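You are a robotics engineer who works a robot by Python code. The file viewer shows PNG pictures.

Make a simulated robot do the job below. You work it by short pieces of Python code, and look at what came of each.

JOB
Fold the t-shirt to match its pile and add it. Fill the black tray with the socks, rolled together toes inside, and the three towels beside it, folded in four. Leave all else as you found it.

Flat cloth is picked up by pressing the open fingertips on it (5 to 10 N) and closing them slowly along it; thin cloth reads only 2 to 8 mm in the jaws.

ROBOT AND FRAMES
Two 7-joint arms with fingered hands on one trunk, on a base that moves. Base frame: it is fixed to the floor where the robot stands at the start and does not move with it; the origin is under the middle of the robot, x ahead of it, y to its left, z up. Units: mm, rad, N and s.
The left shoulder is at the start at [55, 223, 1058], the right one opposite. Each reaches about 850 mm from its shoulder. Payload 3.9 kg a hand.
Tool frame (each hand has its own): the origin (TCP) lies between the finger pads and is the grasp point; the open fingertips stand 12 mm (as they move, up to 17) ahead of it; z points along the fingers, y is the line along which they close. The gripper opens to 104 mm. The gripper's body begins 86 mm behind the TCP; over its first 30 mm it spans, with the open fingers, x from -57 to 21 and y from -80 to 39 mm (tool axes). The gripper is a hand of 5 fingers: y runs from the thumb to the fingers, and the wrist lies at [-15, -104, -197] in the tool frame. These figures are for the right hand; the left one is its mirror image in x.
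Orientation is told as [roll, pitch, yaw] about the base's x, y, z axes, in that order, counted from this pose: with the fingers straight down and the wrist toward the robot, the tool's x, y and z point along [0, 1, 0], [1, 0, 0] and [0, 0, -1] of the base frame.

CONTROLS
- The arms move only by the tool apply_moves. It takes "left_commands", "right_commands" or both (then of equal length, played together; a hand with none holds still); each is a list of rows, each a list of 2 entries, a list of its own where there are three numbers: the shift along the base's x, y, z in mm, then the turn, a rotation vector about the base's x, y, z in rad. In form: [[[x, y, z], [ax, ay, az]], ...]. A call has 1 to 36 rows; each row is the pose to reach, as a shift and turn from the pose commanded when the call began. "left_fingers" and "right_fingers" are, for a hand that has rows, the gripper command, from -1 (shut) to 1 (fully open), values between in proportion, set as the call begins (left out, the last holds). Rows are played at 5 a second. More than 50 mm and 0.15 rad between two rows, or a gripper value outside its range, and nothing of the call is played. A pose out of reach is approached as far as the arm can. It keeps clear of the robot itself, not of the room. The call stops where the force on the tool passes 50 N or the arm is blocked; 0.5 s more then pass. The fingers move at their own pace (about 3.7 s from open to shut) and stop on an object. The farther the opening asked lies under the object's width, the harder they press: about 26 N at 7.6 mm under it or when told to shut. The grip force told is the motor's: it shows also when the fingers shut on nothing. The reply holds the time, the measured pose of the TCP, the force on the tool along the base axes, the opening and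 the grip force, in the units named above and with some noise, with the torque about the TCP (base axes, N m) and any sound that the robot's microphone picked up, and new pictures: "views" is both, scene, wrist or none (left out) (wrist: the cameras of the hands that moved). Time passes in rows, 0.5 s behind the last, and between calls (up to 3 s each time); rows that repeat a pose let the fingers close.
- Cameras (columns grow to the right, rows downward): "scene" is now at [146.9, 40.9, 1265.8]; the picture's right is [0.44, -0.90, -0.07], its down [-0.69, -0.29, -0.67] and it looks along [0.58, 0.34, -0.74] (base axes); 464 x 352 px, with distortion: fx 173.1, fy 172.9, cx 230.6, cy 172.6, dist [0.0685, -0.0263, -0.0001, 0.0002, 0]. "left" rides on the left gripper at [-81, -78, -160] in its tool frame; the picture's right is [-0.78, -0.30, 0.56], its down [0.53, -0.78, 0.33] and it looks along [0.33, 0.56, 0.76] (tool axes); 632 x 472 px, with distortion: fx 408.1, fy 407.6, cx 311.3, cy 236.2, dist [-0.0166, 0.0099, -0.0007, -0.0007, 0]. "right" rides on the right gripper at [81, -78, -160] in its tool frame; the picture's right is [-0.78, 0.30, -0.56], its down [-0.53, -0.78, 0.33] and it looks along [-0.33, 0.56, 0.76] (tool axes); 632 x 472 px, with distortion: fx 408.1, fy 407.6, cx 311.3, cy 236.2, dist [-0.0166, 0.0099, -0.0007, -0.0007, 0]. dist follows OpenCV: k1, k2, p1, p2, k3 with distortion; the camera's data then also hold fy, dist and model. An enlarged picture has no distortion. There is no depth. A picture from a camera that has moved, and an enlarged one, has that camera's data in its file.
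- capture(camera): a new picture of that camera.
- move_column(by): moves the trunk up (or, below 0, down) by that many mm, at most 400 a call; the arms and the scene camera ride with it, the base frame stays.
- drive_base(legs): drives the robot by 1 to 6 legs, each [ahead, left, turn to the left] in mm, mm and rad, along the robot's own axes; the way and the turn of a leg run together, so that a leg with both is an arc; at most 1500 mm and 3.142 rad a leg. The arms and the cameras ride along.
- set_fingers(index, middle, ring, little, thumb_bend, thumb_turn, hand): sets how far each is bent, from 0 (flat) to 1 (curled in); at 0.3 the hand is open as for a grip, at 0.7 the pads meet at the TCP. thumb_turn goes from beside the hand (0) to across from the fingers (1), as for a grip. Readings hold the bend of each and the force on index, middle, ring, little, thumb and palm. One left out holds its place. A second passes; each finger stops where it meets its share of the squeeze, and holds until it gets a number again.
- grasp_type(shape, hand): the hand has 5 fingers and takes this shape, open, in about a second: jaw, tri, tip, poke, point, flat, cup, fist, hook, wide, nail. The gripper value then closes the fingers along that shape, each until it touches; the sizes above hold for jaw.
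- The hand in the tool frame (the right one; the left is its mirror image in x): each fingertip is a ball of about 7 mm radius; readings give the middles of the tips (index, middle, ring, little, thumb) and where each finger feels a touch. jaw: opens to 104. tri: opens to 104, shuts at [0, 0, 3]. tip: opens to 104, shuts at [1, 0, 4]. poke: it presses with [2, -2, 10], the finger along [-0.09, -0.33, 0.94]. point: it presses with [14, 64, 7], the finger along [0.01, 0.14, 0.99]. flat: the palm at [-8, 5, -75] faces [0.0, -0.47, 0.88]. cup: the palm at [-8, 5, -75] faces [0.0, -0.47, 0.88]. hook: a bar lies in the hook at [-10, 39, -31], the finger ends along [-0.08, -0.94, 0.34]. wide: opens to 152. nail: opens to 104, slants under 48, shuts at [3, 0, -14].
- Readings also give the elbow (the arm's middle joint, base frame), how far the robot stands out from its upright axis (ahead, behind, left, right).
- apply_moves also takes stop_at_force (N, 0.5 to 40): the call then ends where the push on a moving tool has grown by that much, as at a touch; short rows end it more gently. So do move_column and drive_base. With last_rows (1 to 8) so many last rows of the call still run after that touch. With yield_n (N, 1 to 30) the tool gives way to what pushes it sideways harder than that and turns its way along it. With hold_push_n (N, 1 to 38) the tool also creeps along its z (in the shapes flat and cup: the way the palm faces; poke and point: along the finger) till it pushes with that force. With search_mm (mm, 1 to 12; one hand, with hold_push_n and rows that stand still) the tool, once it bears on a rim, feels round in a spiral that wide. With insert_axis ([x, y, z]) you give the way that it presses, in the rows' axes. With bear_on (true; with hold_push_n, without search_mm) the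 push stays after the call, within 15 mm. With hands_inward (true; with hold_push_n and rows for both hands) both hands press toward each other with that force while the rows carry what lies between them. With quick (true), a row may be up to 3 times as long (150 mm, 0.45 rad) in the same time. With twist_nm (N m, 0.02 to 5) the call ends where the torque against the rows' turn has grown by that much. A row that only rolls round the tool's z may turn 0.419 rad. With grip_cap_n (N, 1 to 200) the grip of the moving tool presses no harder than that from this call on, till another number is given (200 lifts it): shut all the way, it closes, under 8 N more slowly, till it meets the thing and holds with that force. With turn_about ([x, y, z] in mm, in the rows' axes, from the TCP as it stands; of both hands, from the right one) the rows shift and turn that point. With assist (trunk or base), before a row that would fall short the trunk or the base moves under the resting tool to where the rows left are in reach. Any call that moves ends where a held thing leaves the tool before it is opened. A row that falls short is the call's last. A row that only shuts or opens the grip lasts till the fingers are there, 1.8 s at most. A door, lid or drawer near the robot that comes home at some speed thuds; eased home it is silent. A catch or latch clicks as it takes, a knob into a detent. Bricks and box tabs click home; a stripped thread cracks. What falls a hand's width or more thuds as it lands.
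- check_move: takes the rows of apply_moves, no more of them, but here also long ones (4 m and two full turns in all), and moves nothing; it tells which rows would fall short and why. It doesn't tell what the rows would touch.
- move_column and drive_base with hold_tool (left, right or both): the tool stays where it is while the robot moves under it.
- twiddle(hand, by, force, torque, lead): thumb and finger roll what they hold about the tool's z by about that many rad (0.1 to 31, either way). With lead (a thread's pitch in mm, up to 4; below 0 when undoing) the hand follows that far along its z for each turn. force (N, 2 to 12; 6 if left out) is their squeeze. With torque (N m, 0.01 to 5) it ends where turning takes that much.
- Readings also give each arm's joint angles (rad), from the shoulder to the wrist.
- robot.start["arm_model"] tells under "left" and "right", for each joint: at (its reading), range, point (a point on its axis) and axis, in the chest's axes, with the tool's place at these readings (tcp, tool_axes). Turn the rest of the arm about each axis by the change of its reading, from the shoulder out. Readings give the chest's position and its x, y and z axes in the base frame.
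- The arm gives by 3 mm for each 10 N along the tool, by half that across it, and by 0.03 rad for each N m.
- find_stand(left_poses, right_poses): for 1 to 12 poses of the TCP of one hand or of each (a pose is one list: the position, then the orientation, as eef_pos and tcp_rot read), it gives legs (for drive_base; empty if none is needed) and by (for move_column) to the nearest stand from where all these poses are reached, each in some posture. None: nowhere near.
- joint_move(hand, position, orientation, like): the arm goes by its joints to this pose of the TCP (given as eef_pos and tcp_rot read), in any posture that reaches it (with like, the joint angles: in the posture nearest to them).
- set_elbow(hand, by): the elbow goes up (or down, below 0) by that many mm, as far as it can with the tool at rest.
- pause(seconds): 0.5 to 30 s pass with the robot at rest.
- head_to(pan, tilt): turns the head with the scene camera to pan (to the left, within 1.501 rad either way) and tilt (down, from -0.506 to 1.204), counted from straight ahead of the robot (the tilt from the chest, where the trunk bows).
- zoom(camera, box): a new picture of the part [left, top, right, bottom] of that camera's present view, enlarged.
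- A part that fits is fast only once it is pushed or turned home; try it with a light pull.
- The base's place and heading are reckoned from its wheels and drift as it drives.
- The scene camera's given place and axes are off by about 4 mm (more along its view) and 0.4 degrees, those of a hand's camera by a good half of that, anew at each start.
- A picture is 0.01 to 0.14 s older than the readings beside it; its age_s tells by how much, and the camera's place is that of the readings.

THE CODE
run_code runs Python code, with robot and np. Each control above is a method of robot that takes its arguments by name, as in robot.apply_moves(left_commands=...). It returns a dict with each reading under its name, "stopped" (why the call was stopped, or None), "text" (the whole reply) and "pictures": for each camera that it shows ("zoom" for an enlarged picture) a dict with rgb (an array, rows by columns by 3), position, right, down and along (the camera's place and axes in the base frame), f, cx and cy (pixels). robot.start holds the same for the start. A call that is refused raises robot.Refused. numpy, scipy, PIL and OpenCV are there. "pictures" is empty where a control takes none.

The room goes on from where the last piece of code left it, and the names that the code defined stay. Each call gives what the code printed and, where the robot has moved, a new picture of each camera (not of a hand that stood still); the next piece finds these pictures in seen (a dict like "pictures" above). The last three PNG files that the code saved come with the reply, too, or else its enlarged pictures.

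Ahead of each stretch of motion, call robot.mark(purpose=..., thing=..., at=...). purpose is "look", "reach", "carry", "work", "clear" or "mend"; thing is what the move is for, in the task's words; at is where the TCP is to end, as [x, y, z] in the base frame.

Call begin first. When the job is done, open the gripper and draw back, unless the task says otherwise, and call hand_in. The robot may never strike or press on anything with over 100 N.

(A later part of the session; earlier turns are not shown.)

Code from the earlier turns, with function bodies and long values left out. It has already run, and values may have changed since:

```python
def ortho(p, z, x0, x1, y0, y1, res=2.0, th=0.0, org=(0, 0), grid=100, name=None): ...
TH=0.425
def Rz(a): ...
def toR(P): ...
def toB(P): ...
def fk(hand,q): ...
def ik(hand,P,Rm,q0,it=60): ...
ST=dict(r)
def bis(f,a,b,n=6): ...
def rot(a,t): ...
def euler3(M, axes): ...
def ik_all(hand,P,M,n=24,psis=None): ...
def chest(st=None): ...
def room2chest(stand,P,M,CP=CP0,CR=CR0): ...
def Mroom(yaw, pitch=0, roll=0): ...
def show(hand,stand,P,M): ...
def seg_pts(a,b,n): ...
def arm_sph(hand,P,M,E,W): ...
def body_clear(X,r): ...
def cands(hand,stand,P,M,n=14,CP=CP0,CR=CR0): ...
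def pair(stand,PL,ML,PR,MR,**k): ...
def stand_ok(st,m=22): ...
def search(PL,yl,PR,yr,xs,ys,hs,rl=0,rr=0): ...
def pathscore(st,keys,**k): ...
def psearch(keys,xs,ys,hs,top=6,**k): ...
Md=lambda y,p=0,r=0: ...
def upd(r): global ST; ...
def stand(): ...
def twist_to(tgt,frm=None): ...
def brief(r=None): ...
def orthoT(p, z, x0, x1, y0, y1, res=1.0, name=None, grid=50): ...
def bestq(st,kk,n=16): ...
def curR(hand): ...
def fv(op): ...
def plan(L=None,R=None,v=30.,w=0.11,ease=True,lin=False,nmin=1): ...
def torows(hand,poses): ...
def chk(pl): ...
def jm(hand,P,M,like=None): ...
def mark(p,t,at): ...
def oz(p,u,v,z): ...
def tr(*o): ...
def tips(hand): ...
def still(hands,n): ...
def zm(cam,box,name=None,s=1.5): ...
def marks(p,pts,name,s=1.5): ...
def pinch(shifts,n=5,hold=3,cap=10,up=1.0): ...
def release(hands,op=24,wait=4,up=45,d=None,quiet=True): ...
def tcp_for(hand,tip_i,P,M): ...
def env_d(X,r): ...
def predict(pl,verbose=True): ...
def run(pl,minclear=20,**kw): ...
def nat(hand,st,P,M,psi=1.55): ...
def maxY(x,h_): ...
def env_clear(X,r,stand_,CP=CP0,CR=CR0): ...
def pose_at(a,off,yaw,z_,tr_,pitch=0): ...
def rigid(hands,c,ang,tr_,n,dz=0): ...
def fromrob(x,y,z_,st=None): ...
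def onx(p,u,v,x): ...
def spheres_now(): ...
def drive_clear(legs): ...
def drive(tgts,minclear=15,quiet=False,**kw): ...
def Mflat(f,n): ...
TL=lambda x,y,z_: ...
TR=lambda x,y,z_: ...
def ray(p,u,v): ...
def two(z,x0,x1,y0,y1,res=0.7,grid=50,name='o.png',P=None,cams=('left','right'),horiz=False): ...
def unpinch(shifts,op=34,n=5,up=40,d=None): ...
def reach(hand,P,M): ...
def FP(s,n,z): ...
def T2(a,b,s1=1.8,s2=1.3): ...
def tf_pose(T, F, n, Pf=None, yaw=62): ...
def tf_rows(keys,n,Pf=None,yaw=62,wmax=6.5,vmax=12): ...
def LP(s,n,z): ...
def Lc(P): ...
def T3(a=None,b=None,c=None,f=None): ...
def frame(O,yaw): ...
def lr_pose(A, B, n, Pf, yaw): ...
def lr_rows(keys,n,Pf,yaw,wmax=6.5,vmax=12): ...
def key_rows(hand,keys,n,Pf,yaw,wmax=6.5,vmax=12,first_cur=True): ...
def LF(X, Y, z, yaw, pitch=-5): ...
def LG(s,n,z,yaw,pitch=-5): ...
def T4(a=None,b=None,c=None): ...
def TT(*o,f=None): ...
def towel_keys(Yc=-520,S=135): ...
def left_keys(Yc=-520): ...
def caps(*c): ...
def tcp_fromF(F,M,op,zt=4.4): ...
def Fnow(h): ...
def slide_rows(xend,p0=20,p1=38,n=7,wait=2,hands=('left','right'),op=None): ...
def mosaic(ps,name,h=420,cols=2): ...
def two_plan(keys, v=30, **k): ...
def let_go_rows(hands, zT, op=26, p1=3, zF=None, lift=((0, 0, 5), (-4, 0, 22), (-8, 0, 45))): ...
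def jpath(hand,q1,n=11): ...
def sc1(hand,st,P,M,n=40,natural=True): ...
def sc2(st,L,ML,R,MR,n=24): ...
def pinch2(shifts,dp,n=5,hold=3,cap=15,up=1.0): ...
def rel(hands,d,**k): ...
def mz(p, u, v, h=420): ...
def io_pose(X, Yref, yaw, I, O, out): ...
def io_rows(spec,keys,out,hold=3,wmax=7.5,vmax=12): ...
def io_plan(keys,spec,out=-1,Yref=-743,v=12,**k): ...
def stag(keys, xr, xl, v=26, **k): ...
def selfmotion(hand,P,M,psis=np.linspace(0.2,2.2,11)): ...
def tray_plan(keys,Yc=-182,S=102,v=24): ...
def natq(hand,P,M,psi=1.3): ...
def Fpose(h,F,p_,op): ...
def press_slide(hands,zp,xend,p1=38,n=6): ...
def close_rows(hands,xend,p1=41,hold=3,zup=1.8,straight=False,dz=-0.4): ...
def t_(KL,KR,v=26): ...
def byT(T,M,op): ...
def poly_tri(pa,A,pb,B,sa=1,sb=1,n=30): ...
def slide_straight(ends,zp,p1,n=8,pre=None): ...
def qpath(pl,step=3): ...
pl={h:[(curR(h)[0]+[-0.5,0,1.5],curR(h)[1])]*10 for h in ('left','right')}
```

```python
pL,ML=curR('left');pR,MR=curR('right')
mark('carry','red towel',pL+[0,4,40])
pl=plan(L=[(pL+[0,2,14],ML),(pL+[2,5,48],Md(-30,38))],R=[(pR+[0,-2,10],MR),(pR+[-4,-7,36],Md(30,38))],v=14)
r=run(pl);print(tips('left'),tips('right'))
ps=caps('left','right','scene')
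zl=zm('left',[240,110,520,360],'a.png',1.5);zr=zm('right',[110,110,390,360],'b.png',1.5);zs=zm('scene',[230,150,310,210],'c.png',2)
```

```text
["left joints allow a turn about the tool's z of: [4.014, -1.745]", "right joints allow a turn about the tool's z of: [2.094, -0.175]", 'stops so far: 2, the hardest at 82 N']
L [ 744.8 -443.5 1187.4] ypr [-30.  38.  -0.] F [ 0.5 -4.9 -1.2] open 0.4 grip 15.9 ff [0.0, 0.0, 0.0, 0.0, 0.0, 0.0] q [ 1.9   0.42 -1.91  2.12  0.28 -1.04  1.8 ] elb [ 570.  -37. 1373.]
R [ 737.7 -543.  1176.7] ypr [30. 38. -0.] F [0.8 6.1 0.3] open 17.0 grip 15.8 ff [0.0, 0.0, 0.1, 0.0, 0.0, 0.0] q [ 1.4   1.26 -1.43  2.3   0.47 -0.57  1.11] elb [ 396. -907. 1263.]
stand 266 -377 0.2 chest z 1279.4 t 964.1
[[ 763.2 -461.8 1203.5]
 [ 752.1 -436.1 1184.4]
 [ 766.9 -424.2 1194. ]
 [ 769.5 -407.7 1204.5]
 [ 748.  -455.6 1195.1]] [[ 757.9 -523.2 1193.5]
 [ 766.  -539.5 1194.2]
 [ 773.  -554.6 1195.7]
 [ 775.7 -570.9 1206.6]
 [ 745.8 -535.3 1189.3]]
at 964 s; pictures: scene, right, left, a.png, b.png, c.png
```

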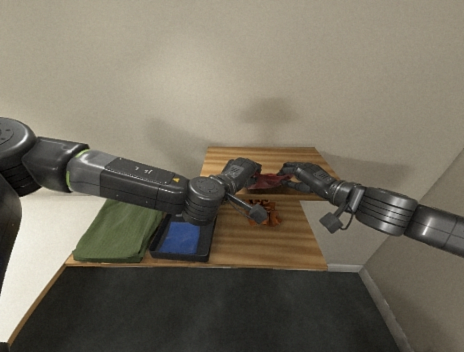

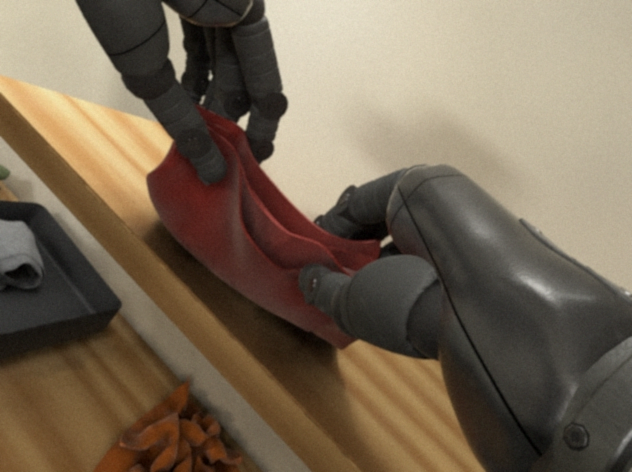

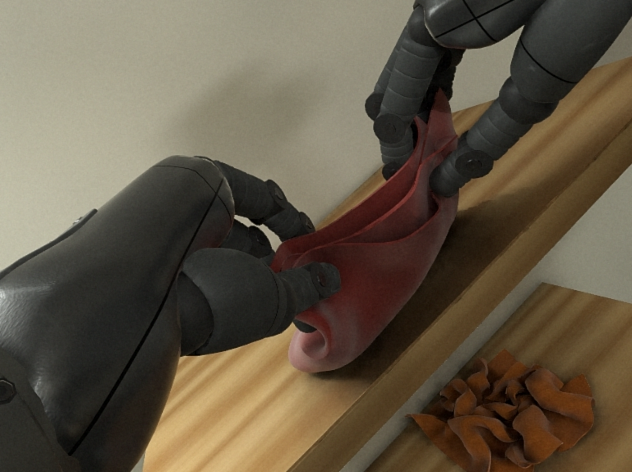

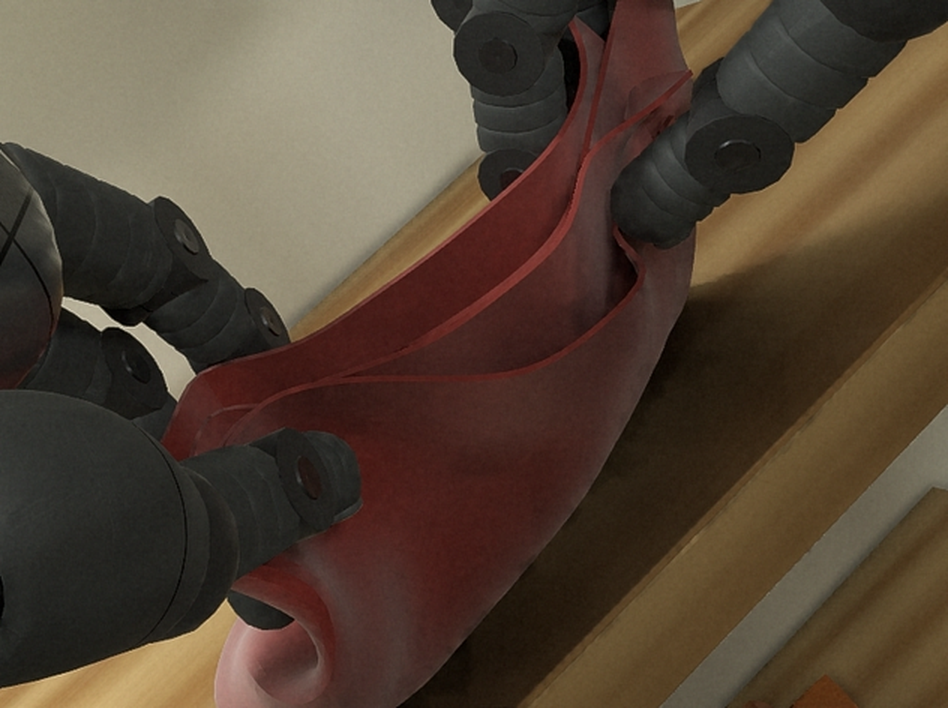

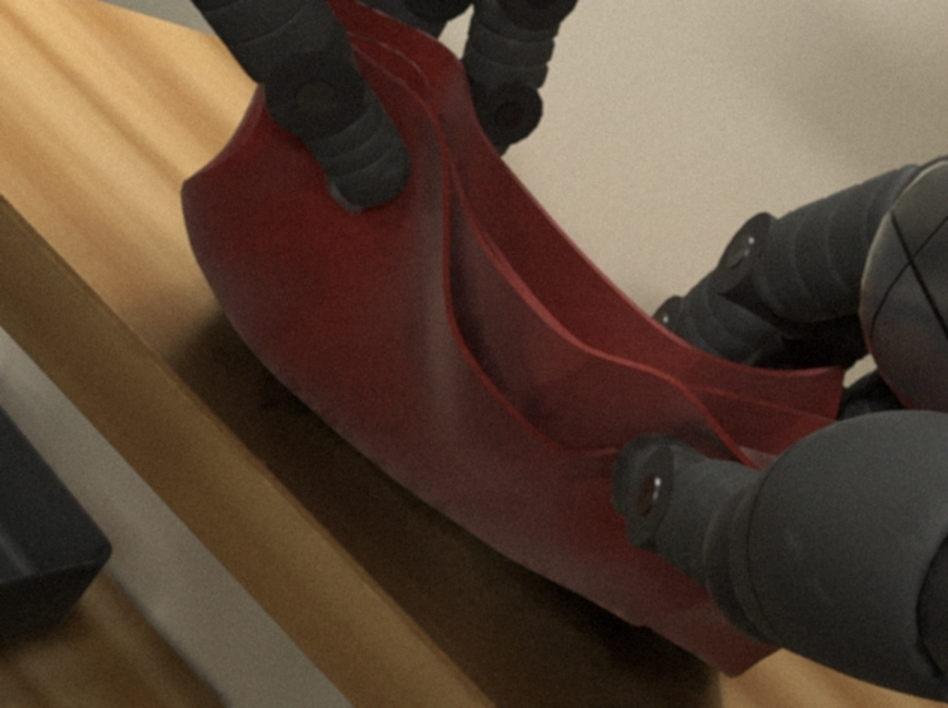

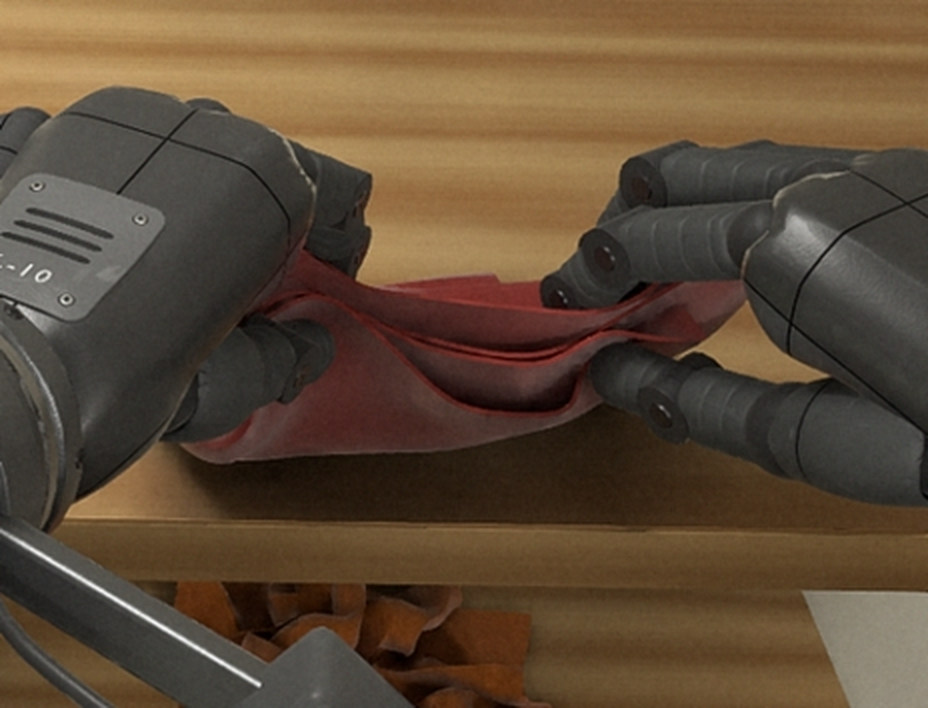

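```python
GT={'left':np.array([2,4,3.5]),'right':np.array([4,23.5,0.5])}
def Gnow(h): p,M=curR(h);return p+M@GT[h]
print(Gnow('left'),Gnow('right'))
def gplan(keys,S,v=30,**k):
    # keys: X,Yc,Z,(yawL,pitchL),(yawR,pitchR)
    L=[];R=[]
    for X,Yc,Z,l,r_ in keys:
        ML=Md(*l);MR=Md(*r_)
        L.append((np.array([X,Yc+S/2,Z])-ML@GT['left'],ML));R.append((np.array([X,Yc-S/2,Z])-MR@GT['right'],MR))
    return plan(L=L,R=R,v=v,**k)
def gsp(pl): return [round(np.linalg.norm(a[0]+a[1]@GT['left']-b[0]-b[1]@GT['right']),1) for a,b in zip(pl['left'],pl['right'])]
S=np.linalg.norm(Gnow('left')-Gnow('right'))-3.5;print(S)
keys=[(738,-462,1240,(-30,32),(30,35)),(712,-380,1272,(-30,25),(30,33)),(700,-260,1215,(-30,20),(30,33)),(700,-185,1100,(-30,20),(30,36)),(708,-163,1005,(-30,22),(30,40))]
pl=gplan(keys,S,v=32)
print(chk(pl));predict(pl);qpath(pl,3);print(gsp(pl))
```

```text
[ 750.36 -444.51 1187.08] [ 751.78 -530.02 1190.89]
82.09853446973774
['every row is in reach']
pred left {} elbow end [ 358.  160. 1280.] q [ 1.69  1.38 -2.18  2.13  0.26 -0.27  1.19]
pred right {} elbow end [ 581. -621. 1150.] q [ 1.19  0.11 -1.89  1.82 -0.3  -1.27  1.74]
left [ 1.9   0.42 -1.91  2.12  0.28 -1.04  1.8 ]
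   2 [ 727. -406. 1252.] [ 2.16  0.54 -1.89  2.15  0.73 -0.91  1.6 ]
   5 [ 703. -317. 1271.] [ 2.35  0.81 -1.98  2.24  1.1  -0.78  1.26]
   8 [ 695. -230. 1226.] [ 2.37  1.1  -2.12  2.3   1.19 -0.71  0.95]
   11 [ 695. -169. 1157.] [ 2.28  1.32 -2.25  2.3   1.09 -0.6   0.75]
   14 [ 696. -133. 1070.] [ 2.06  1.41 -2.34  2.24  0.77 -0.39  0.8 ]
   17 [ 703. -121. 1007.] [ 1.69  1.38 -2.18  2.13  0.26 -0.27  1.19]
right [ 1.4   1.26 -1.43  2.3   0.47 -0.57  1.11]
   2 [ 717. -502. 1238.] [ 1.63  1.12 -1.39  2.35  0.77 -0.86  1.05]
   5 [ 694. -413. 1257.] [ 1.72  0.78 -1.37  2.36  0.74 -1.17  1.25]
   8 [ 685. -326. 1212.] [ 1.64  0.46 -1.48  2.28  0.5  -1.34  1.42]
   11 [ 685. -265. 1142.] [ 1.49  0.26 -1.63  2.16  0.21 -1.38  1.52]
   14 [ 687. -229. 1054.] [ 1.31  0.15 -1.79  1.98 -0.09 -1.34  1.63]
   17 [ 694. -217.  990.] [ 1.19  0.11 -1.89  1.82 -0.3  -1.27  1.74]
[np.float64(84.3), np.float64(82.7), np.float64(81.5), np.float64(81.6), np.float64(82.1), np.float64(82.1), np.float64(82.1), np.float64(82.1), np.float64(82.1), np.float64(82.1), np.float64(82.1), np.float64(82.2), np.float64(82.1), np.float64(82.1), np.float64(82.1), np.float64(82.1), np.float64(82.1), np.float64(82.1)]
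at 964 s; pictures: scene
```

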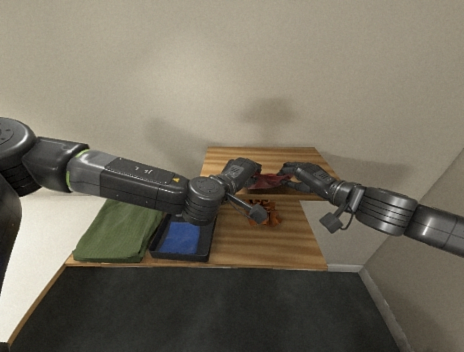

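```python
mark('carry','red towel',pl['left'][-1][0])
r=run(pl,hold=1)
ps=caps('left','right','scene');zs=zm('scene',[130,170,260,290],'c.png',2)
```

```text
["left joints allow a turn about the tool's z of: [0.175, -2.443]", "right joints allow a turn about the tool's z of: [1.396, -2.967]", 'stops so far: 2, the hardest at 82 N']
L [ 703.3 -117.2 1006.4] ypr [-30.  22.  -0.] F [-0.4 -2.6 -0.1] open 0.4 grip 16.1 ff [0.0, 0.0, 0.0, 0.0, 0.1, 0.0] q [ 1.59  1.39 -2.05  2.14  0.35 -0.3   1.09] elb [ 355.  163. 1272.]
R [ 693.8 -214.7  991.7] ypr [30. 40.  0.] F [ 0.3  2.9 -0.1] open 17.0 grip 16.0 ff [0.0, 0.1, 0.0, 0.1, 0.0, 0.0] q [ 1.21  0.11 -1.9   1.84 -0.28 -1.28  1.75] elb [ 582. -619. 1157.]
stand 266 -377 0.2 chest z 1279.4 t 968.3
at 969 s; pictures: scene, right, left, c.png
```

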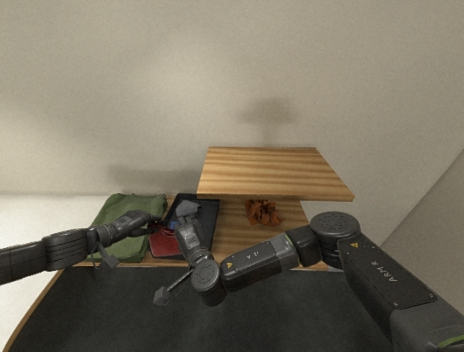

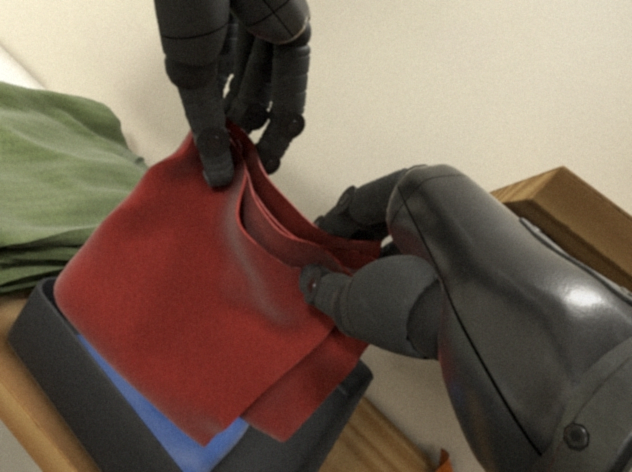

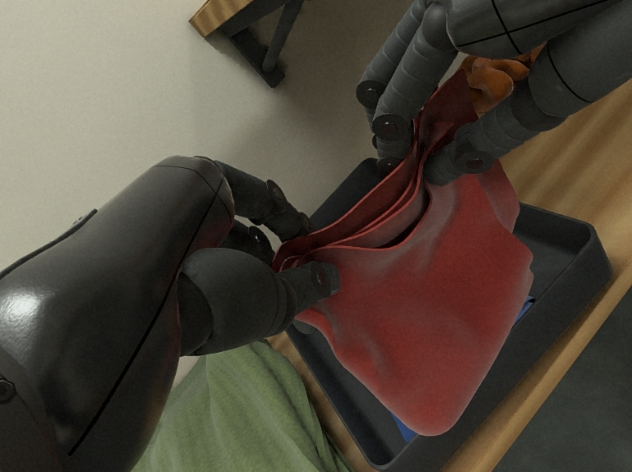

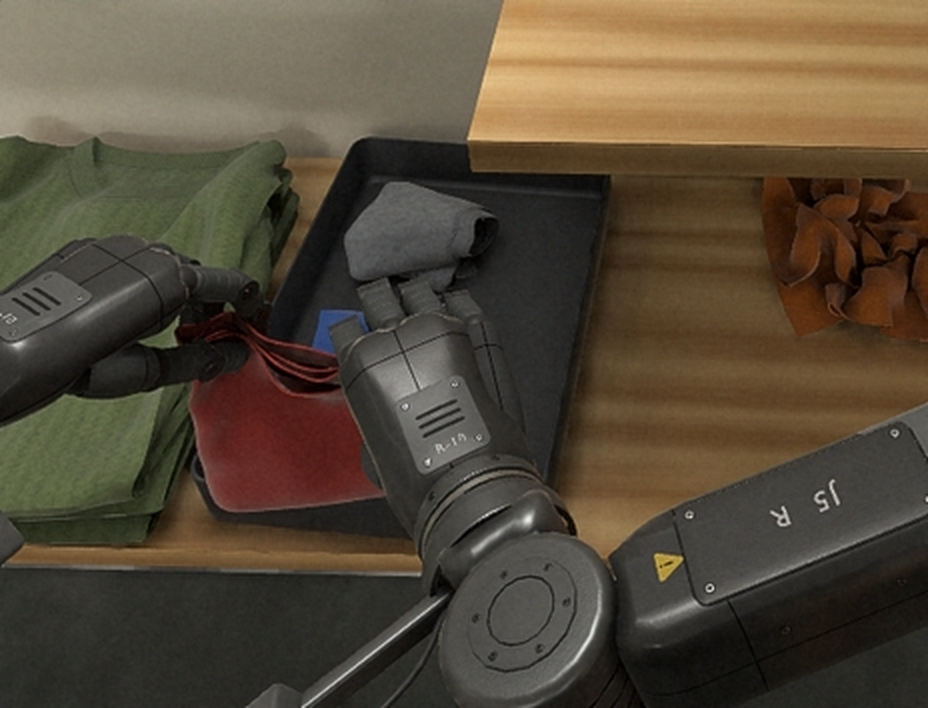

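```python
L_,R_,S_=ps
print('bottom right (lower half)',tr((L_,531,256),(R_,205,445)))
print('bottom right (upper half)',tr((L_,519,206),(R_,281,442)))
print('bottom left',tr((L_,432,434),(R_,55,287)))
print('tray rim FL',oz(L_,381,468,859),oz(R_,40,283,859),'FR',oz(L_,592,226,859))
print('blue',oz(L_,407,443,811),oz(R_,78,335,811),oz(R_,183,470,812),oz(R_,248,428,812),oz(zs,321/2,310/2,812))
print('tray scene', [oz(zs,u/2,v/2,859) for u,v in ((195,465),(270,335),(355,140),(610,178),(545,490))])
print(Gnow('left'),Gnow('right'))
```

```text
bottom right (lower half) (array([ 700.9, -223.5,  899.8]), [6.5, 6.5])
bottom right (upper half) (array([ 726.5, -252.9,  911.4]), [3.0, 3.0])
bottom left (array([ 685.3, -103.6,  905.8]), [0.2, 0.2])
tray rim FL [729.  -58.9 859. ] [728.3 -61.5 859. ] FR [ 711.9 -285.4  859. ]
blue [756.4 -77.1 811. ] [770.8 -83.7 811. ] [ 756.5 -218.9  812. ] [ 838.6 -235.6  812. ] [906.6 -87.  812. ]
tray scene [array([741.4, -57.9, 859. ]), array([845.7, -74.9, 859. ]), array([1060.5,  -84.7,  859. ]), array([1012.2, -319.8,  859. ]), array([ 724.5, -292.1,  859. ])]
[ 708.68 -117.99 1004.63] [ 707.82 -202.06 1006.3 ]
at 969 s; pictures: none, as the robot has not moved
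```

```python
keys=[(775,-163,978,(-32,22),(30,41)),(870,-163,950,(-34,23),(30,42)),(911,-163,932,(-35,23),(30,42)),(895,-163,914,(-36,22),(30,39)),(852,-163,885,(-38,18),(30,29)),(818,-163,853,(-41,13),(30,18)),(794,-163,833,(-42,10),(30,10))]
pl=gplan(keys,S-0.5,v=22)
print(chk(pl));predict(pl);qpath(pl,4)
def tipsat(h,p,M): return (p+np.array(ST[h+'_fingertips'])@M.T).round(0)
print(tipsat('left',*pl['left'][-1]),tipsat('right',*pl['right'][-1]))
```

```text
['every row is in reach']
pred left {'pile': (59, 18)} elbow end [ 506.   76. 1227.] q [ 1.4   0.83 -2.23  1.36  0.33  0.14  1.17]
pred right {'upper': (55, 9), 'bracket': (49, 10)} elbow end [ 582. -543. 1168.] q [ 1.25 -0.13 -2.09  1.08  0.44 -0.65  1.55]
left [ 1.59  1.39 -2.05  2.14  0.35 -0.3   1.09]
   3 [ 771. -121.  979.] [ 1.52  1.18 -2.02  1.85  0.33 -0.15  1.14]
   7 [ 852. -121.  956.] [ 1.49  0.95 -2.05  1.47  0.37  0.05  1.18]
   11 [ 889. -121.  915.] [ 1.41  0.77 -2.08  1.16  0.39  0.23  1.19]
   15 [ 822. -121.  864.] [ 1.41  0.83 -2.18  1.31  0.34  0.18  1.17]
   18 [ 789. -121.  836.] [ 1.4   0.83 -2.23  1.36  0.33  0.14  1.17]
right [ 1.21  0.11 -1.9   1.84 -0.28 -1.28  1.75]
   3 [ 763. -216.  963.] [ 1.19  0.1  -1.9   1.57 -0.36 -1.04  1.85]
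   7 [ 844. -216.  939.] [ 1.17  0.03 -1.89  1.21 -0.45 -0.77  1.99]
   11 [ 880. -217.  899.] [ 1.12 -0.07 -1.88  0.89 -0.52 -0.57  2.09]
   15 [ 810. -218.  853.] [ 1.2  -0.07 -2.02  1.08  0.09 -0.65  1.72]
   18 [ 776. -219.  829.] [ 1.25 -0.13 -2.09  1.08  0.44 -0.65  1.55]
[[ 807. -144.  838.]
 [ 797. -114.  832.]
 [ 816. -107.  837.]
 [ 826.  -96.  849.]
 [ 792. -135.  838.]] [[ 800. -198.  831.]
 [ 809. -213.  832.]
 [ 816. -228.  834.]
 [ 824. -241.  847.]
 [ 788. -209.  835.]]
at 969 s; pictures: scene
```

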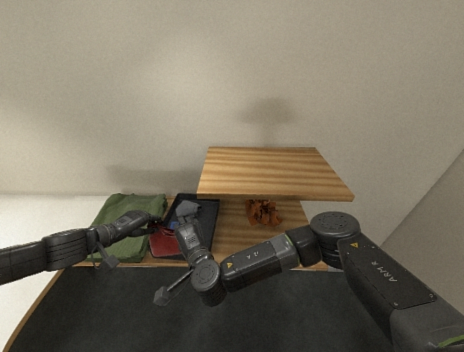

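```python
mark('carry','red towel',pl['left'][-1][0])
r=run(pl)
ps=caps('left','right','scene');zs=zm('scene',[140,180,240,280],'c.png',2)
```

```text
["left joints allow a turn about the tool's z of: [1.571, -3.665]", "right joints allow a turn about the tool's z of: [0.873, -0.524]", 'stops so far: 2, the hardest at 82 N']
L [ 789.7 -122.4  836.4] ypr [-42.  10.   0.] F [-0.4 -0.8  0.9] open 0.4 grip 15.9 ff [0.1, 0.1, 0.0, 0.1, 0.1, 0.1] q [ 1.4   0.83 -2.22  1.38  0.33  0.12  1.15] elb [ 505.   77. 1228.]
R [ 776.4 -220.3  828.2] ypr [30. 10. -0.] F [0.5 1.1 0.3] open 16.6 grip 15.8 ff [0.1, 0.1, 0.0, 0.0, 0.1, 0.0] q [ 1.04 -0.04 -1.73  1.1   0.31 -0.74  1.22] elb [ 559. -568. 1113.]
stand 266 -377 0.2 chest z 1279.2 t 973.5
at 974 s; pictures: scene, right, left, c.png
```

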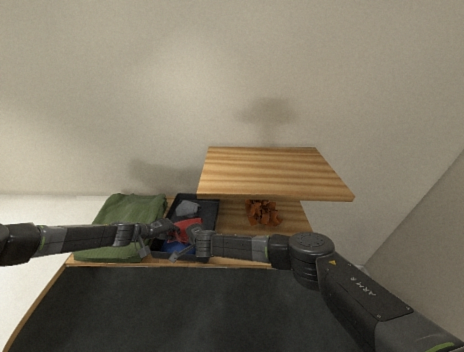

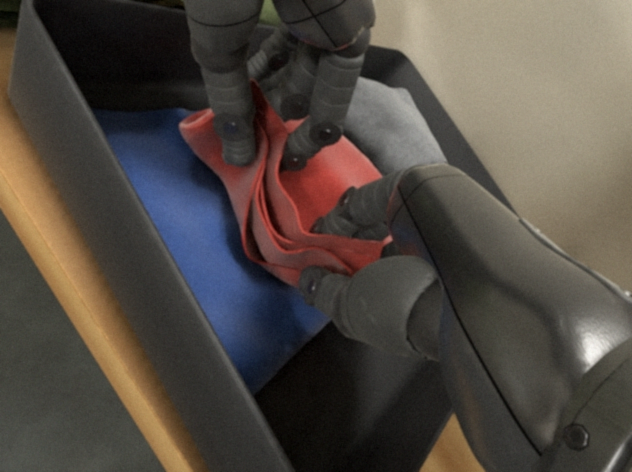

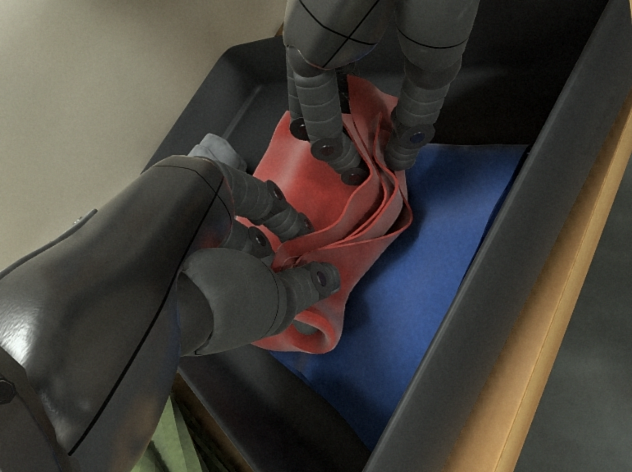

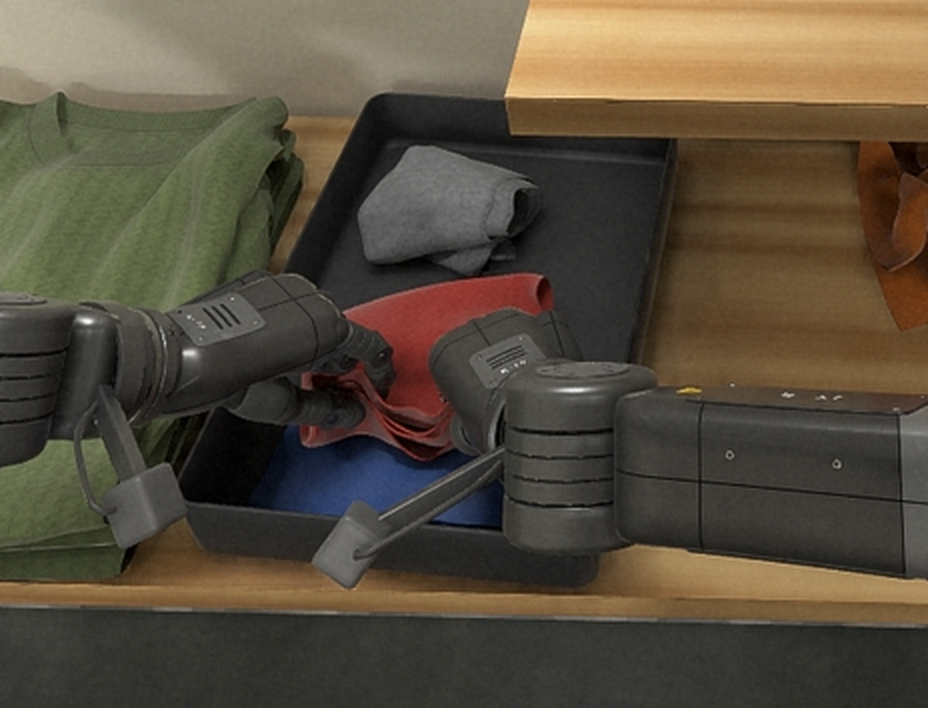

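```python
pL,ML=curR('left');pR,MR=curR('right')
n=8
pl={'left':[(pL+np.array([-10,4,-1.])*(i+1)/n,Md(-42,10-9*(i+1)/n)) for i in range(n)],'right':[(pR+np.array([-2,-1,3.])*(i+1)/n,Md(30,10-11*(i+1)/n)) for i in range(n)]}
mark('clear','red towel',pl['left'][-1][0])
r=run(pl,lf=36,rf=36);print(tips('left'),tips('right'))
ps=caps('left','right','scene')
```

```text
["left joints allow a turn about the tool's z of: [1.396, -1.745]", "right joints allow a turn about the tool's z of: [0.698, -0.524]", 'stops so far: 2, the hardest at 82 N']
L [ 780.4 -118.4  835.9] ypr [-42.   1.   0.] F [ 0.3  0.2 -0.2] open 37.0 grip 0.1 ff [0.0, 0.0, 0.1, 0.0, 0.0, 0.1] q [ 1.6   0.69 -2.54  1.4   0.38  0.1   1.32] elb [ 538.   44. 1271.]
R [ 775.5 -224.5  830.4] ypr [30. -1.  0.] F [0.  0.1 0. ] open 37.0 grip 0.1 ff [0.0, 0.0, 0.1, 0.0, 0.1, 0.0] q [ 1.04 -0.1  -1.59  0.98  0.62 -0.84  0.86] elb [ 557. -547. 1116.]
stand 266 -377 0.2 chest z 1279.2 t 976.4
[[ 794.8 -139.8  832.1]
 [ 807.6 -127.   832.9]
 [ 817.5 -114.3  835.2]
 [ 829.9 -105.6  848.9]
 [ 761.1 -100.7  832. ]] [[ 794.  -207.1  826.2]
 [ 802.3 -221.2  825.6]
 [ 811.6 -235.8  830.1]
 [ 821.  -248.2  841.6]
 [ 753.2 -237.4  828. ]]
at 976 s; pictures: scene, right, left
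```

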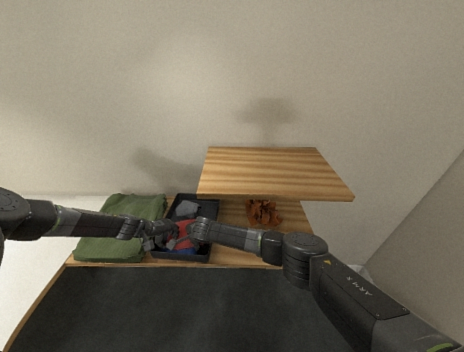

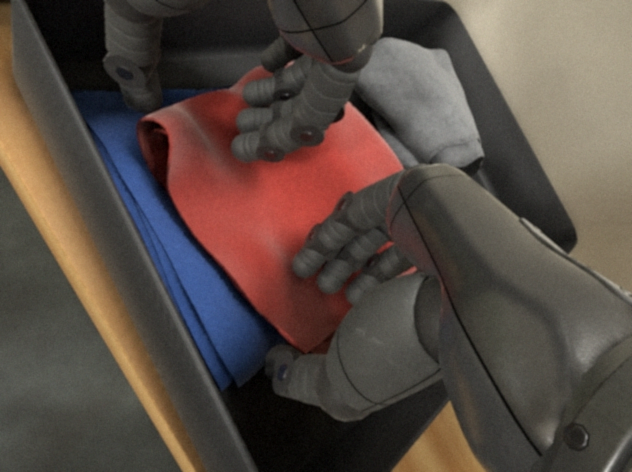

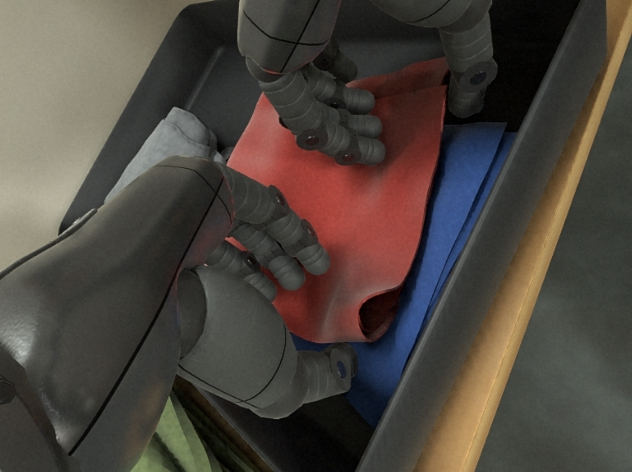

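```python
pL,ML=curR('left');pR,MR=curR('right')
pl=plan(L=[(pL+[0,0,22],ML),(pL+[-8,-6,62],Md(-40,8)),((735,-180,945),Md(-34,20))],R=[(pR+[1,0,22],MR),(pR+[-4,-10,64],Md(30,8)),((735,-370,950),Md(28,24))],v=30)
print(chk(pl));predict(pl)
mark('clear','red towel',(735,-370,950))
r=run(pl)
ps=caps('left','right','scene');zs=zm('scene',[235,190,295,235],'c.png',2.2)
```

```text
['every row is in reach']
pred left {} elbow end [ 446.  127. 1255.] q [ 1.48  1.09 -2.1   1.97 -0.08 -0.33  1.55]
pred right {'upper': (36, 0)} elbow end [ 521. -759. 1121.] q [ 0.99  0.56 -1.54  1.95  0.01 -0.97  1.29]
["left joints allow a turn about the tool's z of: [5.236, -2.618]", "right joints allow a turn about the tool's z of: [1.571, -5.76]", 'stops so far: 2, the hardest at 82 N']
L [ 735.3 -180.7  945. ] ypr [-34.  20.  -0.] F [-0.2 -0.2  0.2] open 37.0 grip 0.0 ff [0.0, 0.0, 0.0, 0.0, 0.0, 0.0] q [ 1.44  1.09 -2.04  1.96 -0.01 -0.32  1.46] elb [ 441.  128. 1249.]
R [ 734.7 -369.7  950.8] ypr [28. 24.  0.] F [0.1 0.3 0.1] open 36.6 grip 0.1 ff [0.0, 0.0, 0.0, 0.0, 0.0, 0.1] q [ 0.98  0.56 -1.53  1.96  0.02 -0.96  1.27] elb [ 518. -760. 1122.]
stand 266 -377 0.2 chest z 1279.3 t 978.8
at 979 s; pictures: scene, right, left, c.png
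```

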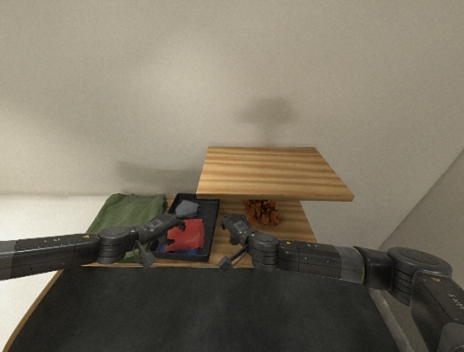

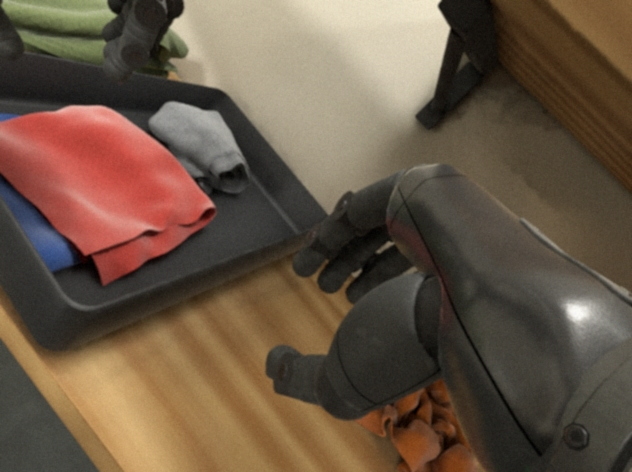

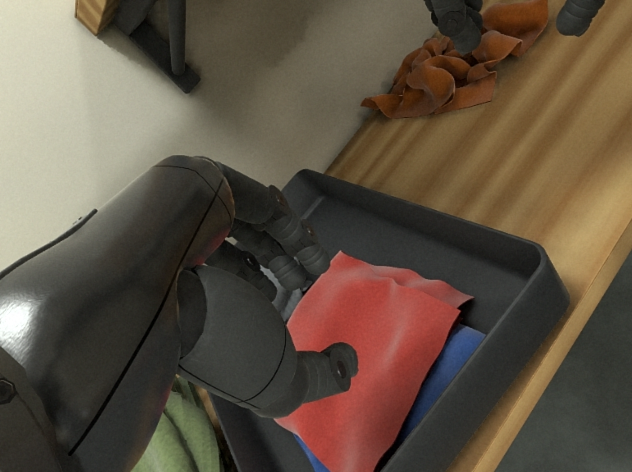

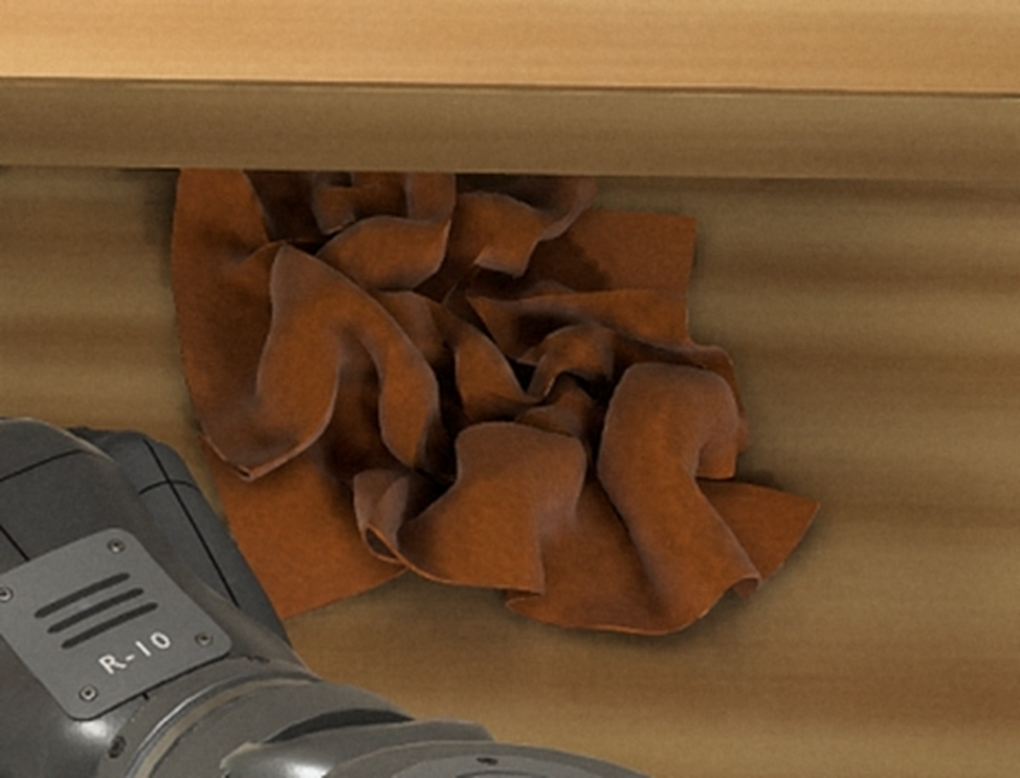

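```python
L_,R_,S_=ps
zl=zm('left',[350,0,570,130],'a.png',1.7)
print('FR',oz(zs,818/2.2,502/2.2,801),'FL',oz(zs,272/2.2,620/2.2,801),oz(L_,494,99,801),'BR',oz(zs,695/2.2,217/2.2,801))
a=ortho(zs,801,840,1080,-680,-400,res=0.35,th=TH,grid=20,name='b.png')
```

```text
FR [ 933.1 -642.2  801. ] FL [ 890.4 -475.7  801. ] [ 881.5 -478.5  801. ] BR [1051.  -630.3  801. ]
at 979 s; pictures: a.png, b.png
```

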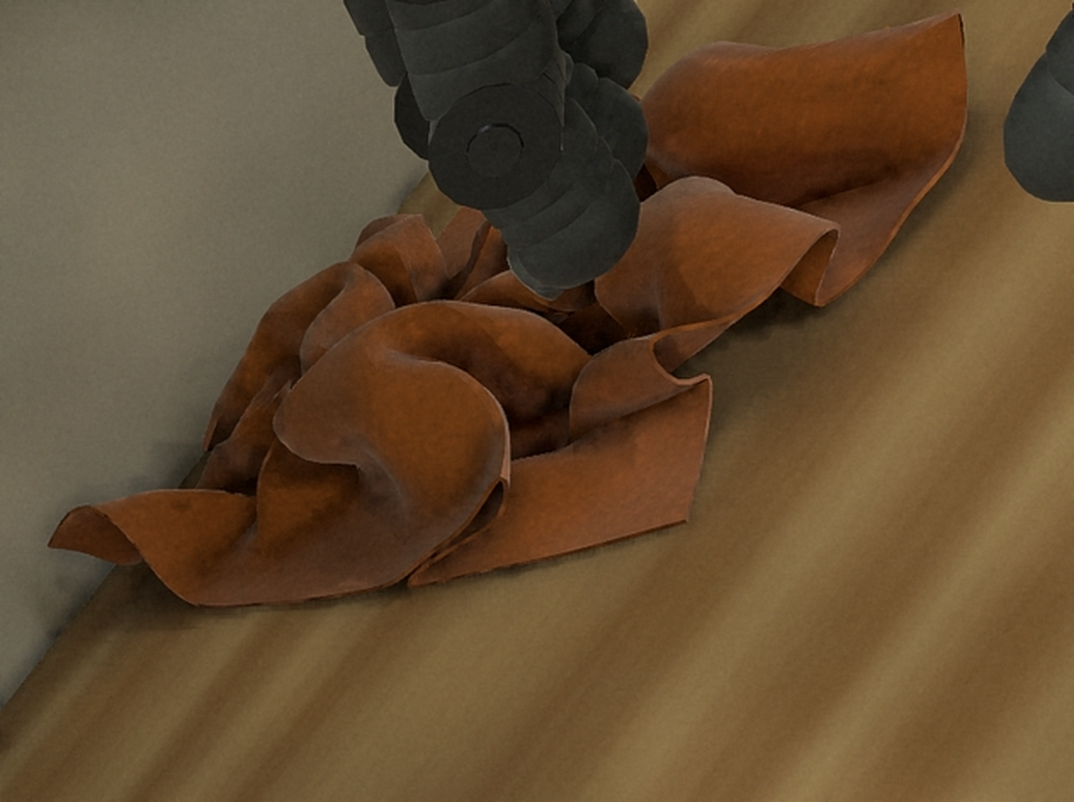

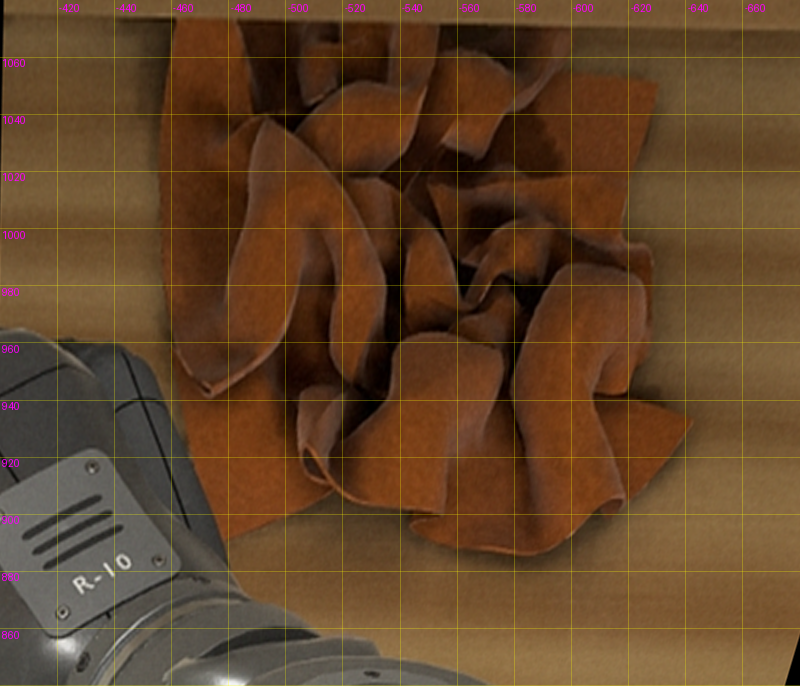

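```python
def simulate(pl,dz=0,hold=True,verbose=True):
    # joint path and clearances with the trunk dz higher (tools held while the trunk moves)
    CPc,CRc=chest();out={}
    for k,x in pl.items():
        q=np.array(ST[k+'_joint angles']);p0,M0=curR(k)
        for f in np.linspace(0,1,9)[1:]:
            q,e=ik(k,CRc.T@(toB(p0)-CPc-[0,0,dz*f]),CRc.T@Rz(TH)@M0,q,it=15)
        C=CPc+[0,0,dz];worst={};emax=0;qs=[];bc=999
        for i,(p,M) in enumerate(x):
            pc=CRc.T@(toB(p)-C);Mc=CRc.T@Rz(TH)@M;q,e=ik(k,pc,Mc,q,it=20);t_,Mm,pts,_=fk(k,q);emax=max(emax,np.linalg.norm(t_-pc));qs.append(q.copy())
            X,r=arm_sph(k,pc,Mc,pts[3],pts[5]);bc=min(bc,body_clear(X,r));r=r.copy();r[:12]=np.r_[[55]*6,[48]*6];Xr=toR(X@CRc.T+C);sel=list(range(1,14))+[16]
            for n_,d in env_d(Xr[sel],r[sel]).items():
                if d<worst.get(n_,(999,))[0]: worst[n_]=(round(d),i)
        qs=np.array(qs);out[k]=qs
        if verbose: print(dz,k,'err',round(emax,1),'body',round(bc),{a:b for a,b in worst.items() if b[0]<60},'\n   min',qs.min(0).round(2),'max',qs.max(0).round(2))
    return out
def FP(F,yaw,p_,op,roll=0): M=Md(yaw,p_,roll);return tcp_fromF(F,M,op),M
op=50
KL=[FP((790,-330,925),-30,25,op),FP((860,-460,880),-30,25,op),FP((903,-489,840),-30,22,op),FP((903,-489,807),-30,22,op)]
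KR=[FP((800,-520,925),35,25,op),FP((870,-610,880),45,25,op),FP((916,-628,840),52,22,op),FP((916,-628,807),52,22,op)]
KL+=[FP((800,-440,807),-30,25,op),FP((708,-400,807),-30,38,op)];KR+=[FP((810,-636,807),40,25,op),FP((708,-642,807),30,38,op)]
pl=plan(L=KL,R=KR,v=25)
for dz in (0,-120,-200,-280): simulate(pl,dz)
```

```text
0 left err 0.3 body 28 {'tray': (22, 21), 'upper': (59, 15)} 
   min [ 0.62 -0.05 -2.01  0.68 -1.02 -0.81  1.48] max [ 1.41  1.08 -1.69  1.97 -0.03 -0.29  1.99]
0 right err 13.3 body 87 {'shelf': (57, 23), 'upper': (42, 15), 'bracket2': (25, 15)} 
   min [-0.02  0.37 -1.8   0.13  0.02 -0.92  0.25] max [ 1.13  0.98 -0.71  1.97  0.51  0.99  1.27]
-120 left err 0.3 body 67 {'tray': (22, 21), 'upper': (54, 15)} 
   min [ 1.05  0.09 -2.37  1.15 -0.64 -1.07  1.27] max [ 2.03  1.09 -1.95  2.14  0.46 -0.35  1.88]
-120 right err 0.4 body 127 {'shelf': (57, 23), 'upper': (39, 15), 'bracket2': (25, 15)} 
   min [ 0.7   0.57 -2.54  0.77  0.36 -1.11 -0.41] max [ 1.89  1.33 -1.43  2.14  1.54  0.79  1.16]
-200 left err 0.3 body 75 {'tray': (22, 21), 'upper': (59, 15)} 
   min [ 1.28  0.13 -2.47  1.31 -0.42 -1.16  0.92] max [ 2.35  1.07 -1.96  2.18  0.99 -0.35  1.82]
-200 right err 0.4 body 130 {'shelf': (57, 23), 'upper': (50, 12), 'bracket2': (25, 15)} 
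   min [ 0.46  0.62 -1.49  0.98  0.59 -1.2  -1.2 ] max [ 1.38  1.48 -1.1   2.18  2.24  0.31  1.11]
-280 left err 0.4 body 69 {'tray': (22, 21)} 
   min [ 1.6   0.13 -2.53  1.39 -0.18 -1.23  0.54] max [ 2.62  1.   -2.03  2.33  1.54 -0.37  1.88]
-280 right err 0.9 body 128 {'shelf': (57, 23), 'upper': (50, 12), 'bracket2': (25, 15)} 
   min [ 0.65  0.59 -1.25  1.08 -0.95 -1.29 -0.98] max [ 1.54  1.62 -1.    2.24  2.05 -0.07  2.29]
at 979 s; pictures: none, as the robot has not moved
```

```python
op=30
KL=[FP((790,-330,925),-30,15,op),FP((860,-460,880),-30,3,op),FP((903,-489,840),-30,-3,op),FP((903,-489,807),-30,-3,op)]
KR=[FP((800,-520,925),30,15,op),FP((870,-610,880),33,3,op),FP((917,-629,840),35,-3,op),FP((917,-629,807),35,-3,op)]
KL+=[FP((810,-445,807),-30,-3,op),FP((728,-410,807),-30,-3,op),FP((708,-400,807),-30,38,62)];KR+=[FP((820,-636,807),35,-3,op),FP((728,-640,807),32,-3,op),FP((708,-642,807),30,38,62)]
pl=plan(L=KL,R=KR,v=25)
for dz in (-100,-150,-200,-260): simulate(pl,dz)
```

```text
-100 left err 0.4 body 43 {'upper': (-32, 14)} 
   min [ 1.22 -0.19 -2.38  0.62 -0.64 -1.22  0.4 ] max [ 1.95  1.08 -2.12  2.11  1.71 -0.35  2.14]
-100 right err 0.4 body 127 {'upper': (-22, 12), 'bracket2': (-39, 15)} 
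   min [-0.29  0.62 -1.78  0.92 -0.51 -1.09 -0.44] max [ 1.42  1.32 -0.24  2.11  1.75  0.16  1.35]
-150 left err 0.4 body 48 {'upper': (-29, 14)} 
   min [ 1.39 -0.16 -2.49  0.74 -0.52 -1.28  0.45] max [ 2.22  1.04 -2.14  2.14  1.77 -0.32  2.14]
-150 right err 0.4 body 129 {'upper': (-22, 12), 'bracket2': (-39, 15)} 
   min [-0.33  0.62 -1.6   1.01 -0.73 -1.16 -0.36] max [ 1.41  1.4  -0.18  2.14  1.65  0.07  1.63]
-200 left err 0.4 body 51 {'upper': (-23, 14)} 
   min [ 1.49 -0.12 -2.48  0.81 -0.42 -1.28  0.47] max [ 2.37  1.05 -2.05  2.2   1.75 -0.35  2.07]
-200 right err 0.4 body 129 {'upper': (-22, 12), 'bracket2': (-39, 15)} 
   min [ 0.12  0.62 -1.47  1.06 -1.42 -1.22 -0.31] max [ 1.43  1.5  -0.79  2.15  1.58 -0.17  2.58]
-260 left err 0.4 body 47 {'upper': (-18, 14)} 
   min [ 1.72 -0.11 -2.52  0.83 -0.25 -1.29  0.42] max [ 2.57  1.   -2.05  2.31  1.88 -0.38  2.12]
-260 right err 0.4 body 128 {'upper': (-22, 12), 'bracket2': (-39, 15)} 
   min [ 1.07  0.59 -1.77  1.08 -1.15 -1.28 -0.27] max [ 1.51  1.6  -1.22  2.23  1.54 -0.15  2.44]
at 979 s; pictures: none, as the robot has not moved
```

```python
def TP(T,yaw,p_,roll=0): M=Md(yaw,p_,roll);return np.array(T,float)-M@np.array([0,-7.5,3.4]),M
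KL=[TP((790,-330,925),-30,26),TP((860,-460,880),-30,28),TP((897,-484,840),-30,28),TP((897,-484,807),-30,28)]
KR=[TP((800,-520,925),28,26),TP((870,-610,880),28,28),TP((919,-631,840),28,28),TP((919,-631,807),28,28)]
KL+=[TP((810,-440,807),-30,28),TP((728,-400,807),-30,26)];KR+=[TP((820,-638,807),30,28),TP((728,-645,807),30,26)]
pl=plan(L=KL,R=KR,v=25)
for dz in (0,-60,-100,-150): simulate(pl,dz)
print(chk(pl))
```

```text
0 left err 0.3 body 14 {'tray': (27, 21), 'upper': (43, 8)} 
   min [ 0.85 -0.13 -2.01  0.5  -0.64 -0.74  1.48] max [ 1.41  1.06 -1.55  1.96 -0.02 -0.19  1.87]
0 right err 0.3 body 107 {'upper': (40, 7), 'bracket2': (28, 14)} 
   min [ 0.29  0.54 -1.53  0.69 -0.04 -0.93  0.96] max [ 1.    0.97 -0.92  1.95  0.04  0.3   1.27]
-60 left err 0.3 body 45 {'tray': (27, 21), 'upper': (43, 8)} 
   min [ 1.07  0.   -2.18  0.85 -0.28 -0.86  1.38] max [ 1.71  1.09 -1.81  2.05  0.21 -0.36  1.72]
-60 right err 0.3 body 124 {'upper': (40, 7), 'bracket2': (28, 14)} 
   min [ 0.38  0.62 -1.69  0.98  0.19 -1.02  0.82] max [ 1.18  1.11 -0.97  2.05  0.37  0.16  1.21]
-100 left err 0.3 body 57 {'tray': (27, 21), 'upper': (43, 8)} 
   min [ 1.2   0.05 -2.3   1.   -0.18 -0.92  1.31] max [ 1.92  1.08 -1.87  2.1   0.38 -0.36  1.71]
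-100 right err 0.3 body 126 {'upper': (40, 7), 'bracket2': (28, 14)} 
   min [ 0.43  0.62 -1.84  1.11  0.3  -1.08  0.65] max [ 1.32  1.18 -0.97  2.1   0.67  0.11  1.18]
-150 left err 0.3 body 67 {'tray': (27, 21), 'upper': (43, 8)} 
   min [ 1.38  0.08 -2.45  1.13 -0.05 -0.97  1.23] max [ 2.18  1.05 -1.93  2.13  0.6  -0.33  1.73]
-150 right err 0.3 body 128 {'upper': (40, 7), 'bracket2': (28, 14)} 
   min [ 0.52  0.62 -2.05  1.23  0.44 -1.15  0.27] max [ 1.54  1.26 -0.97  2.14  1.19  0.11  1.14]
['every row is in reach']
at 979 s; pictures: scene
```

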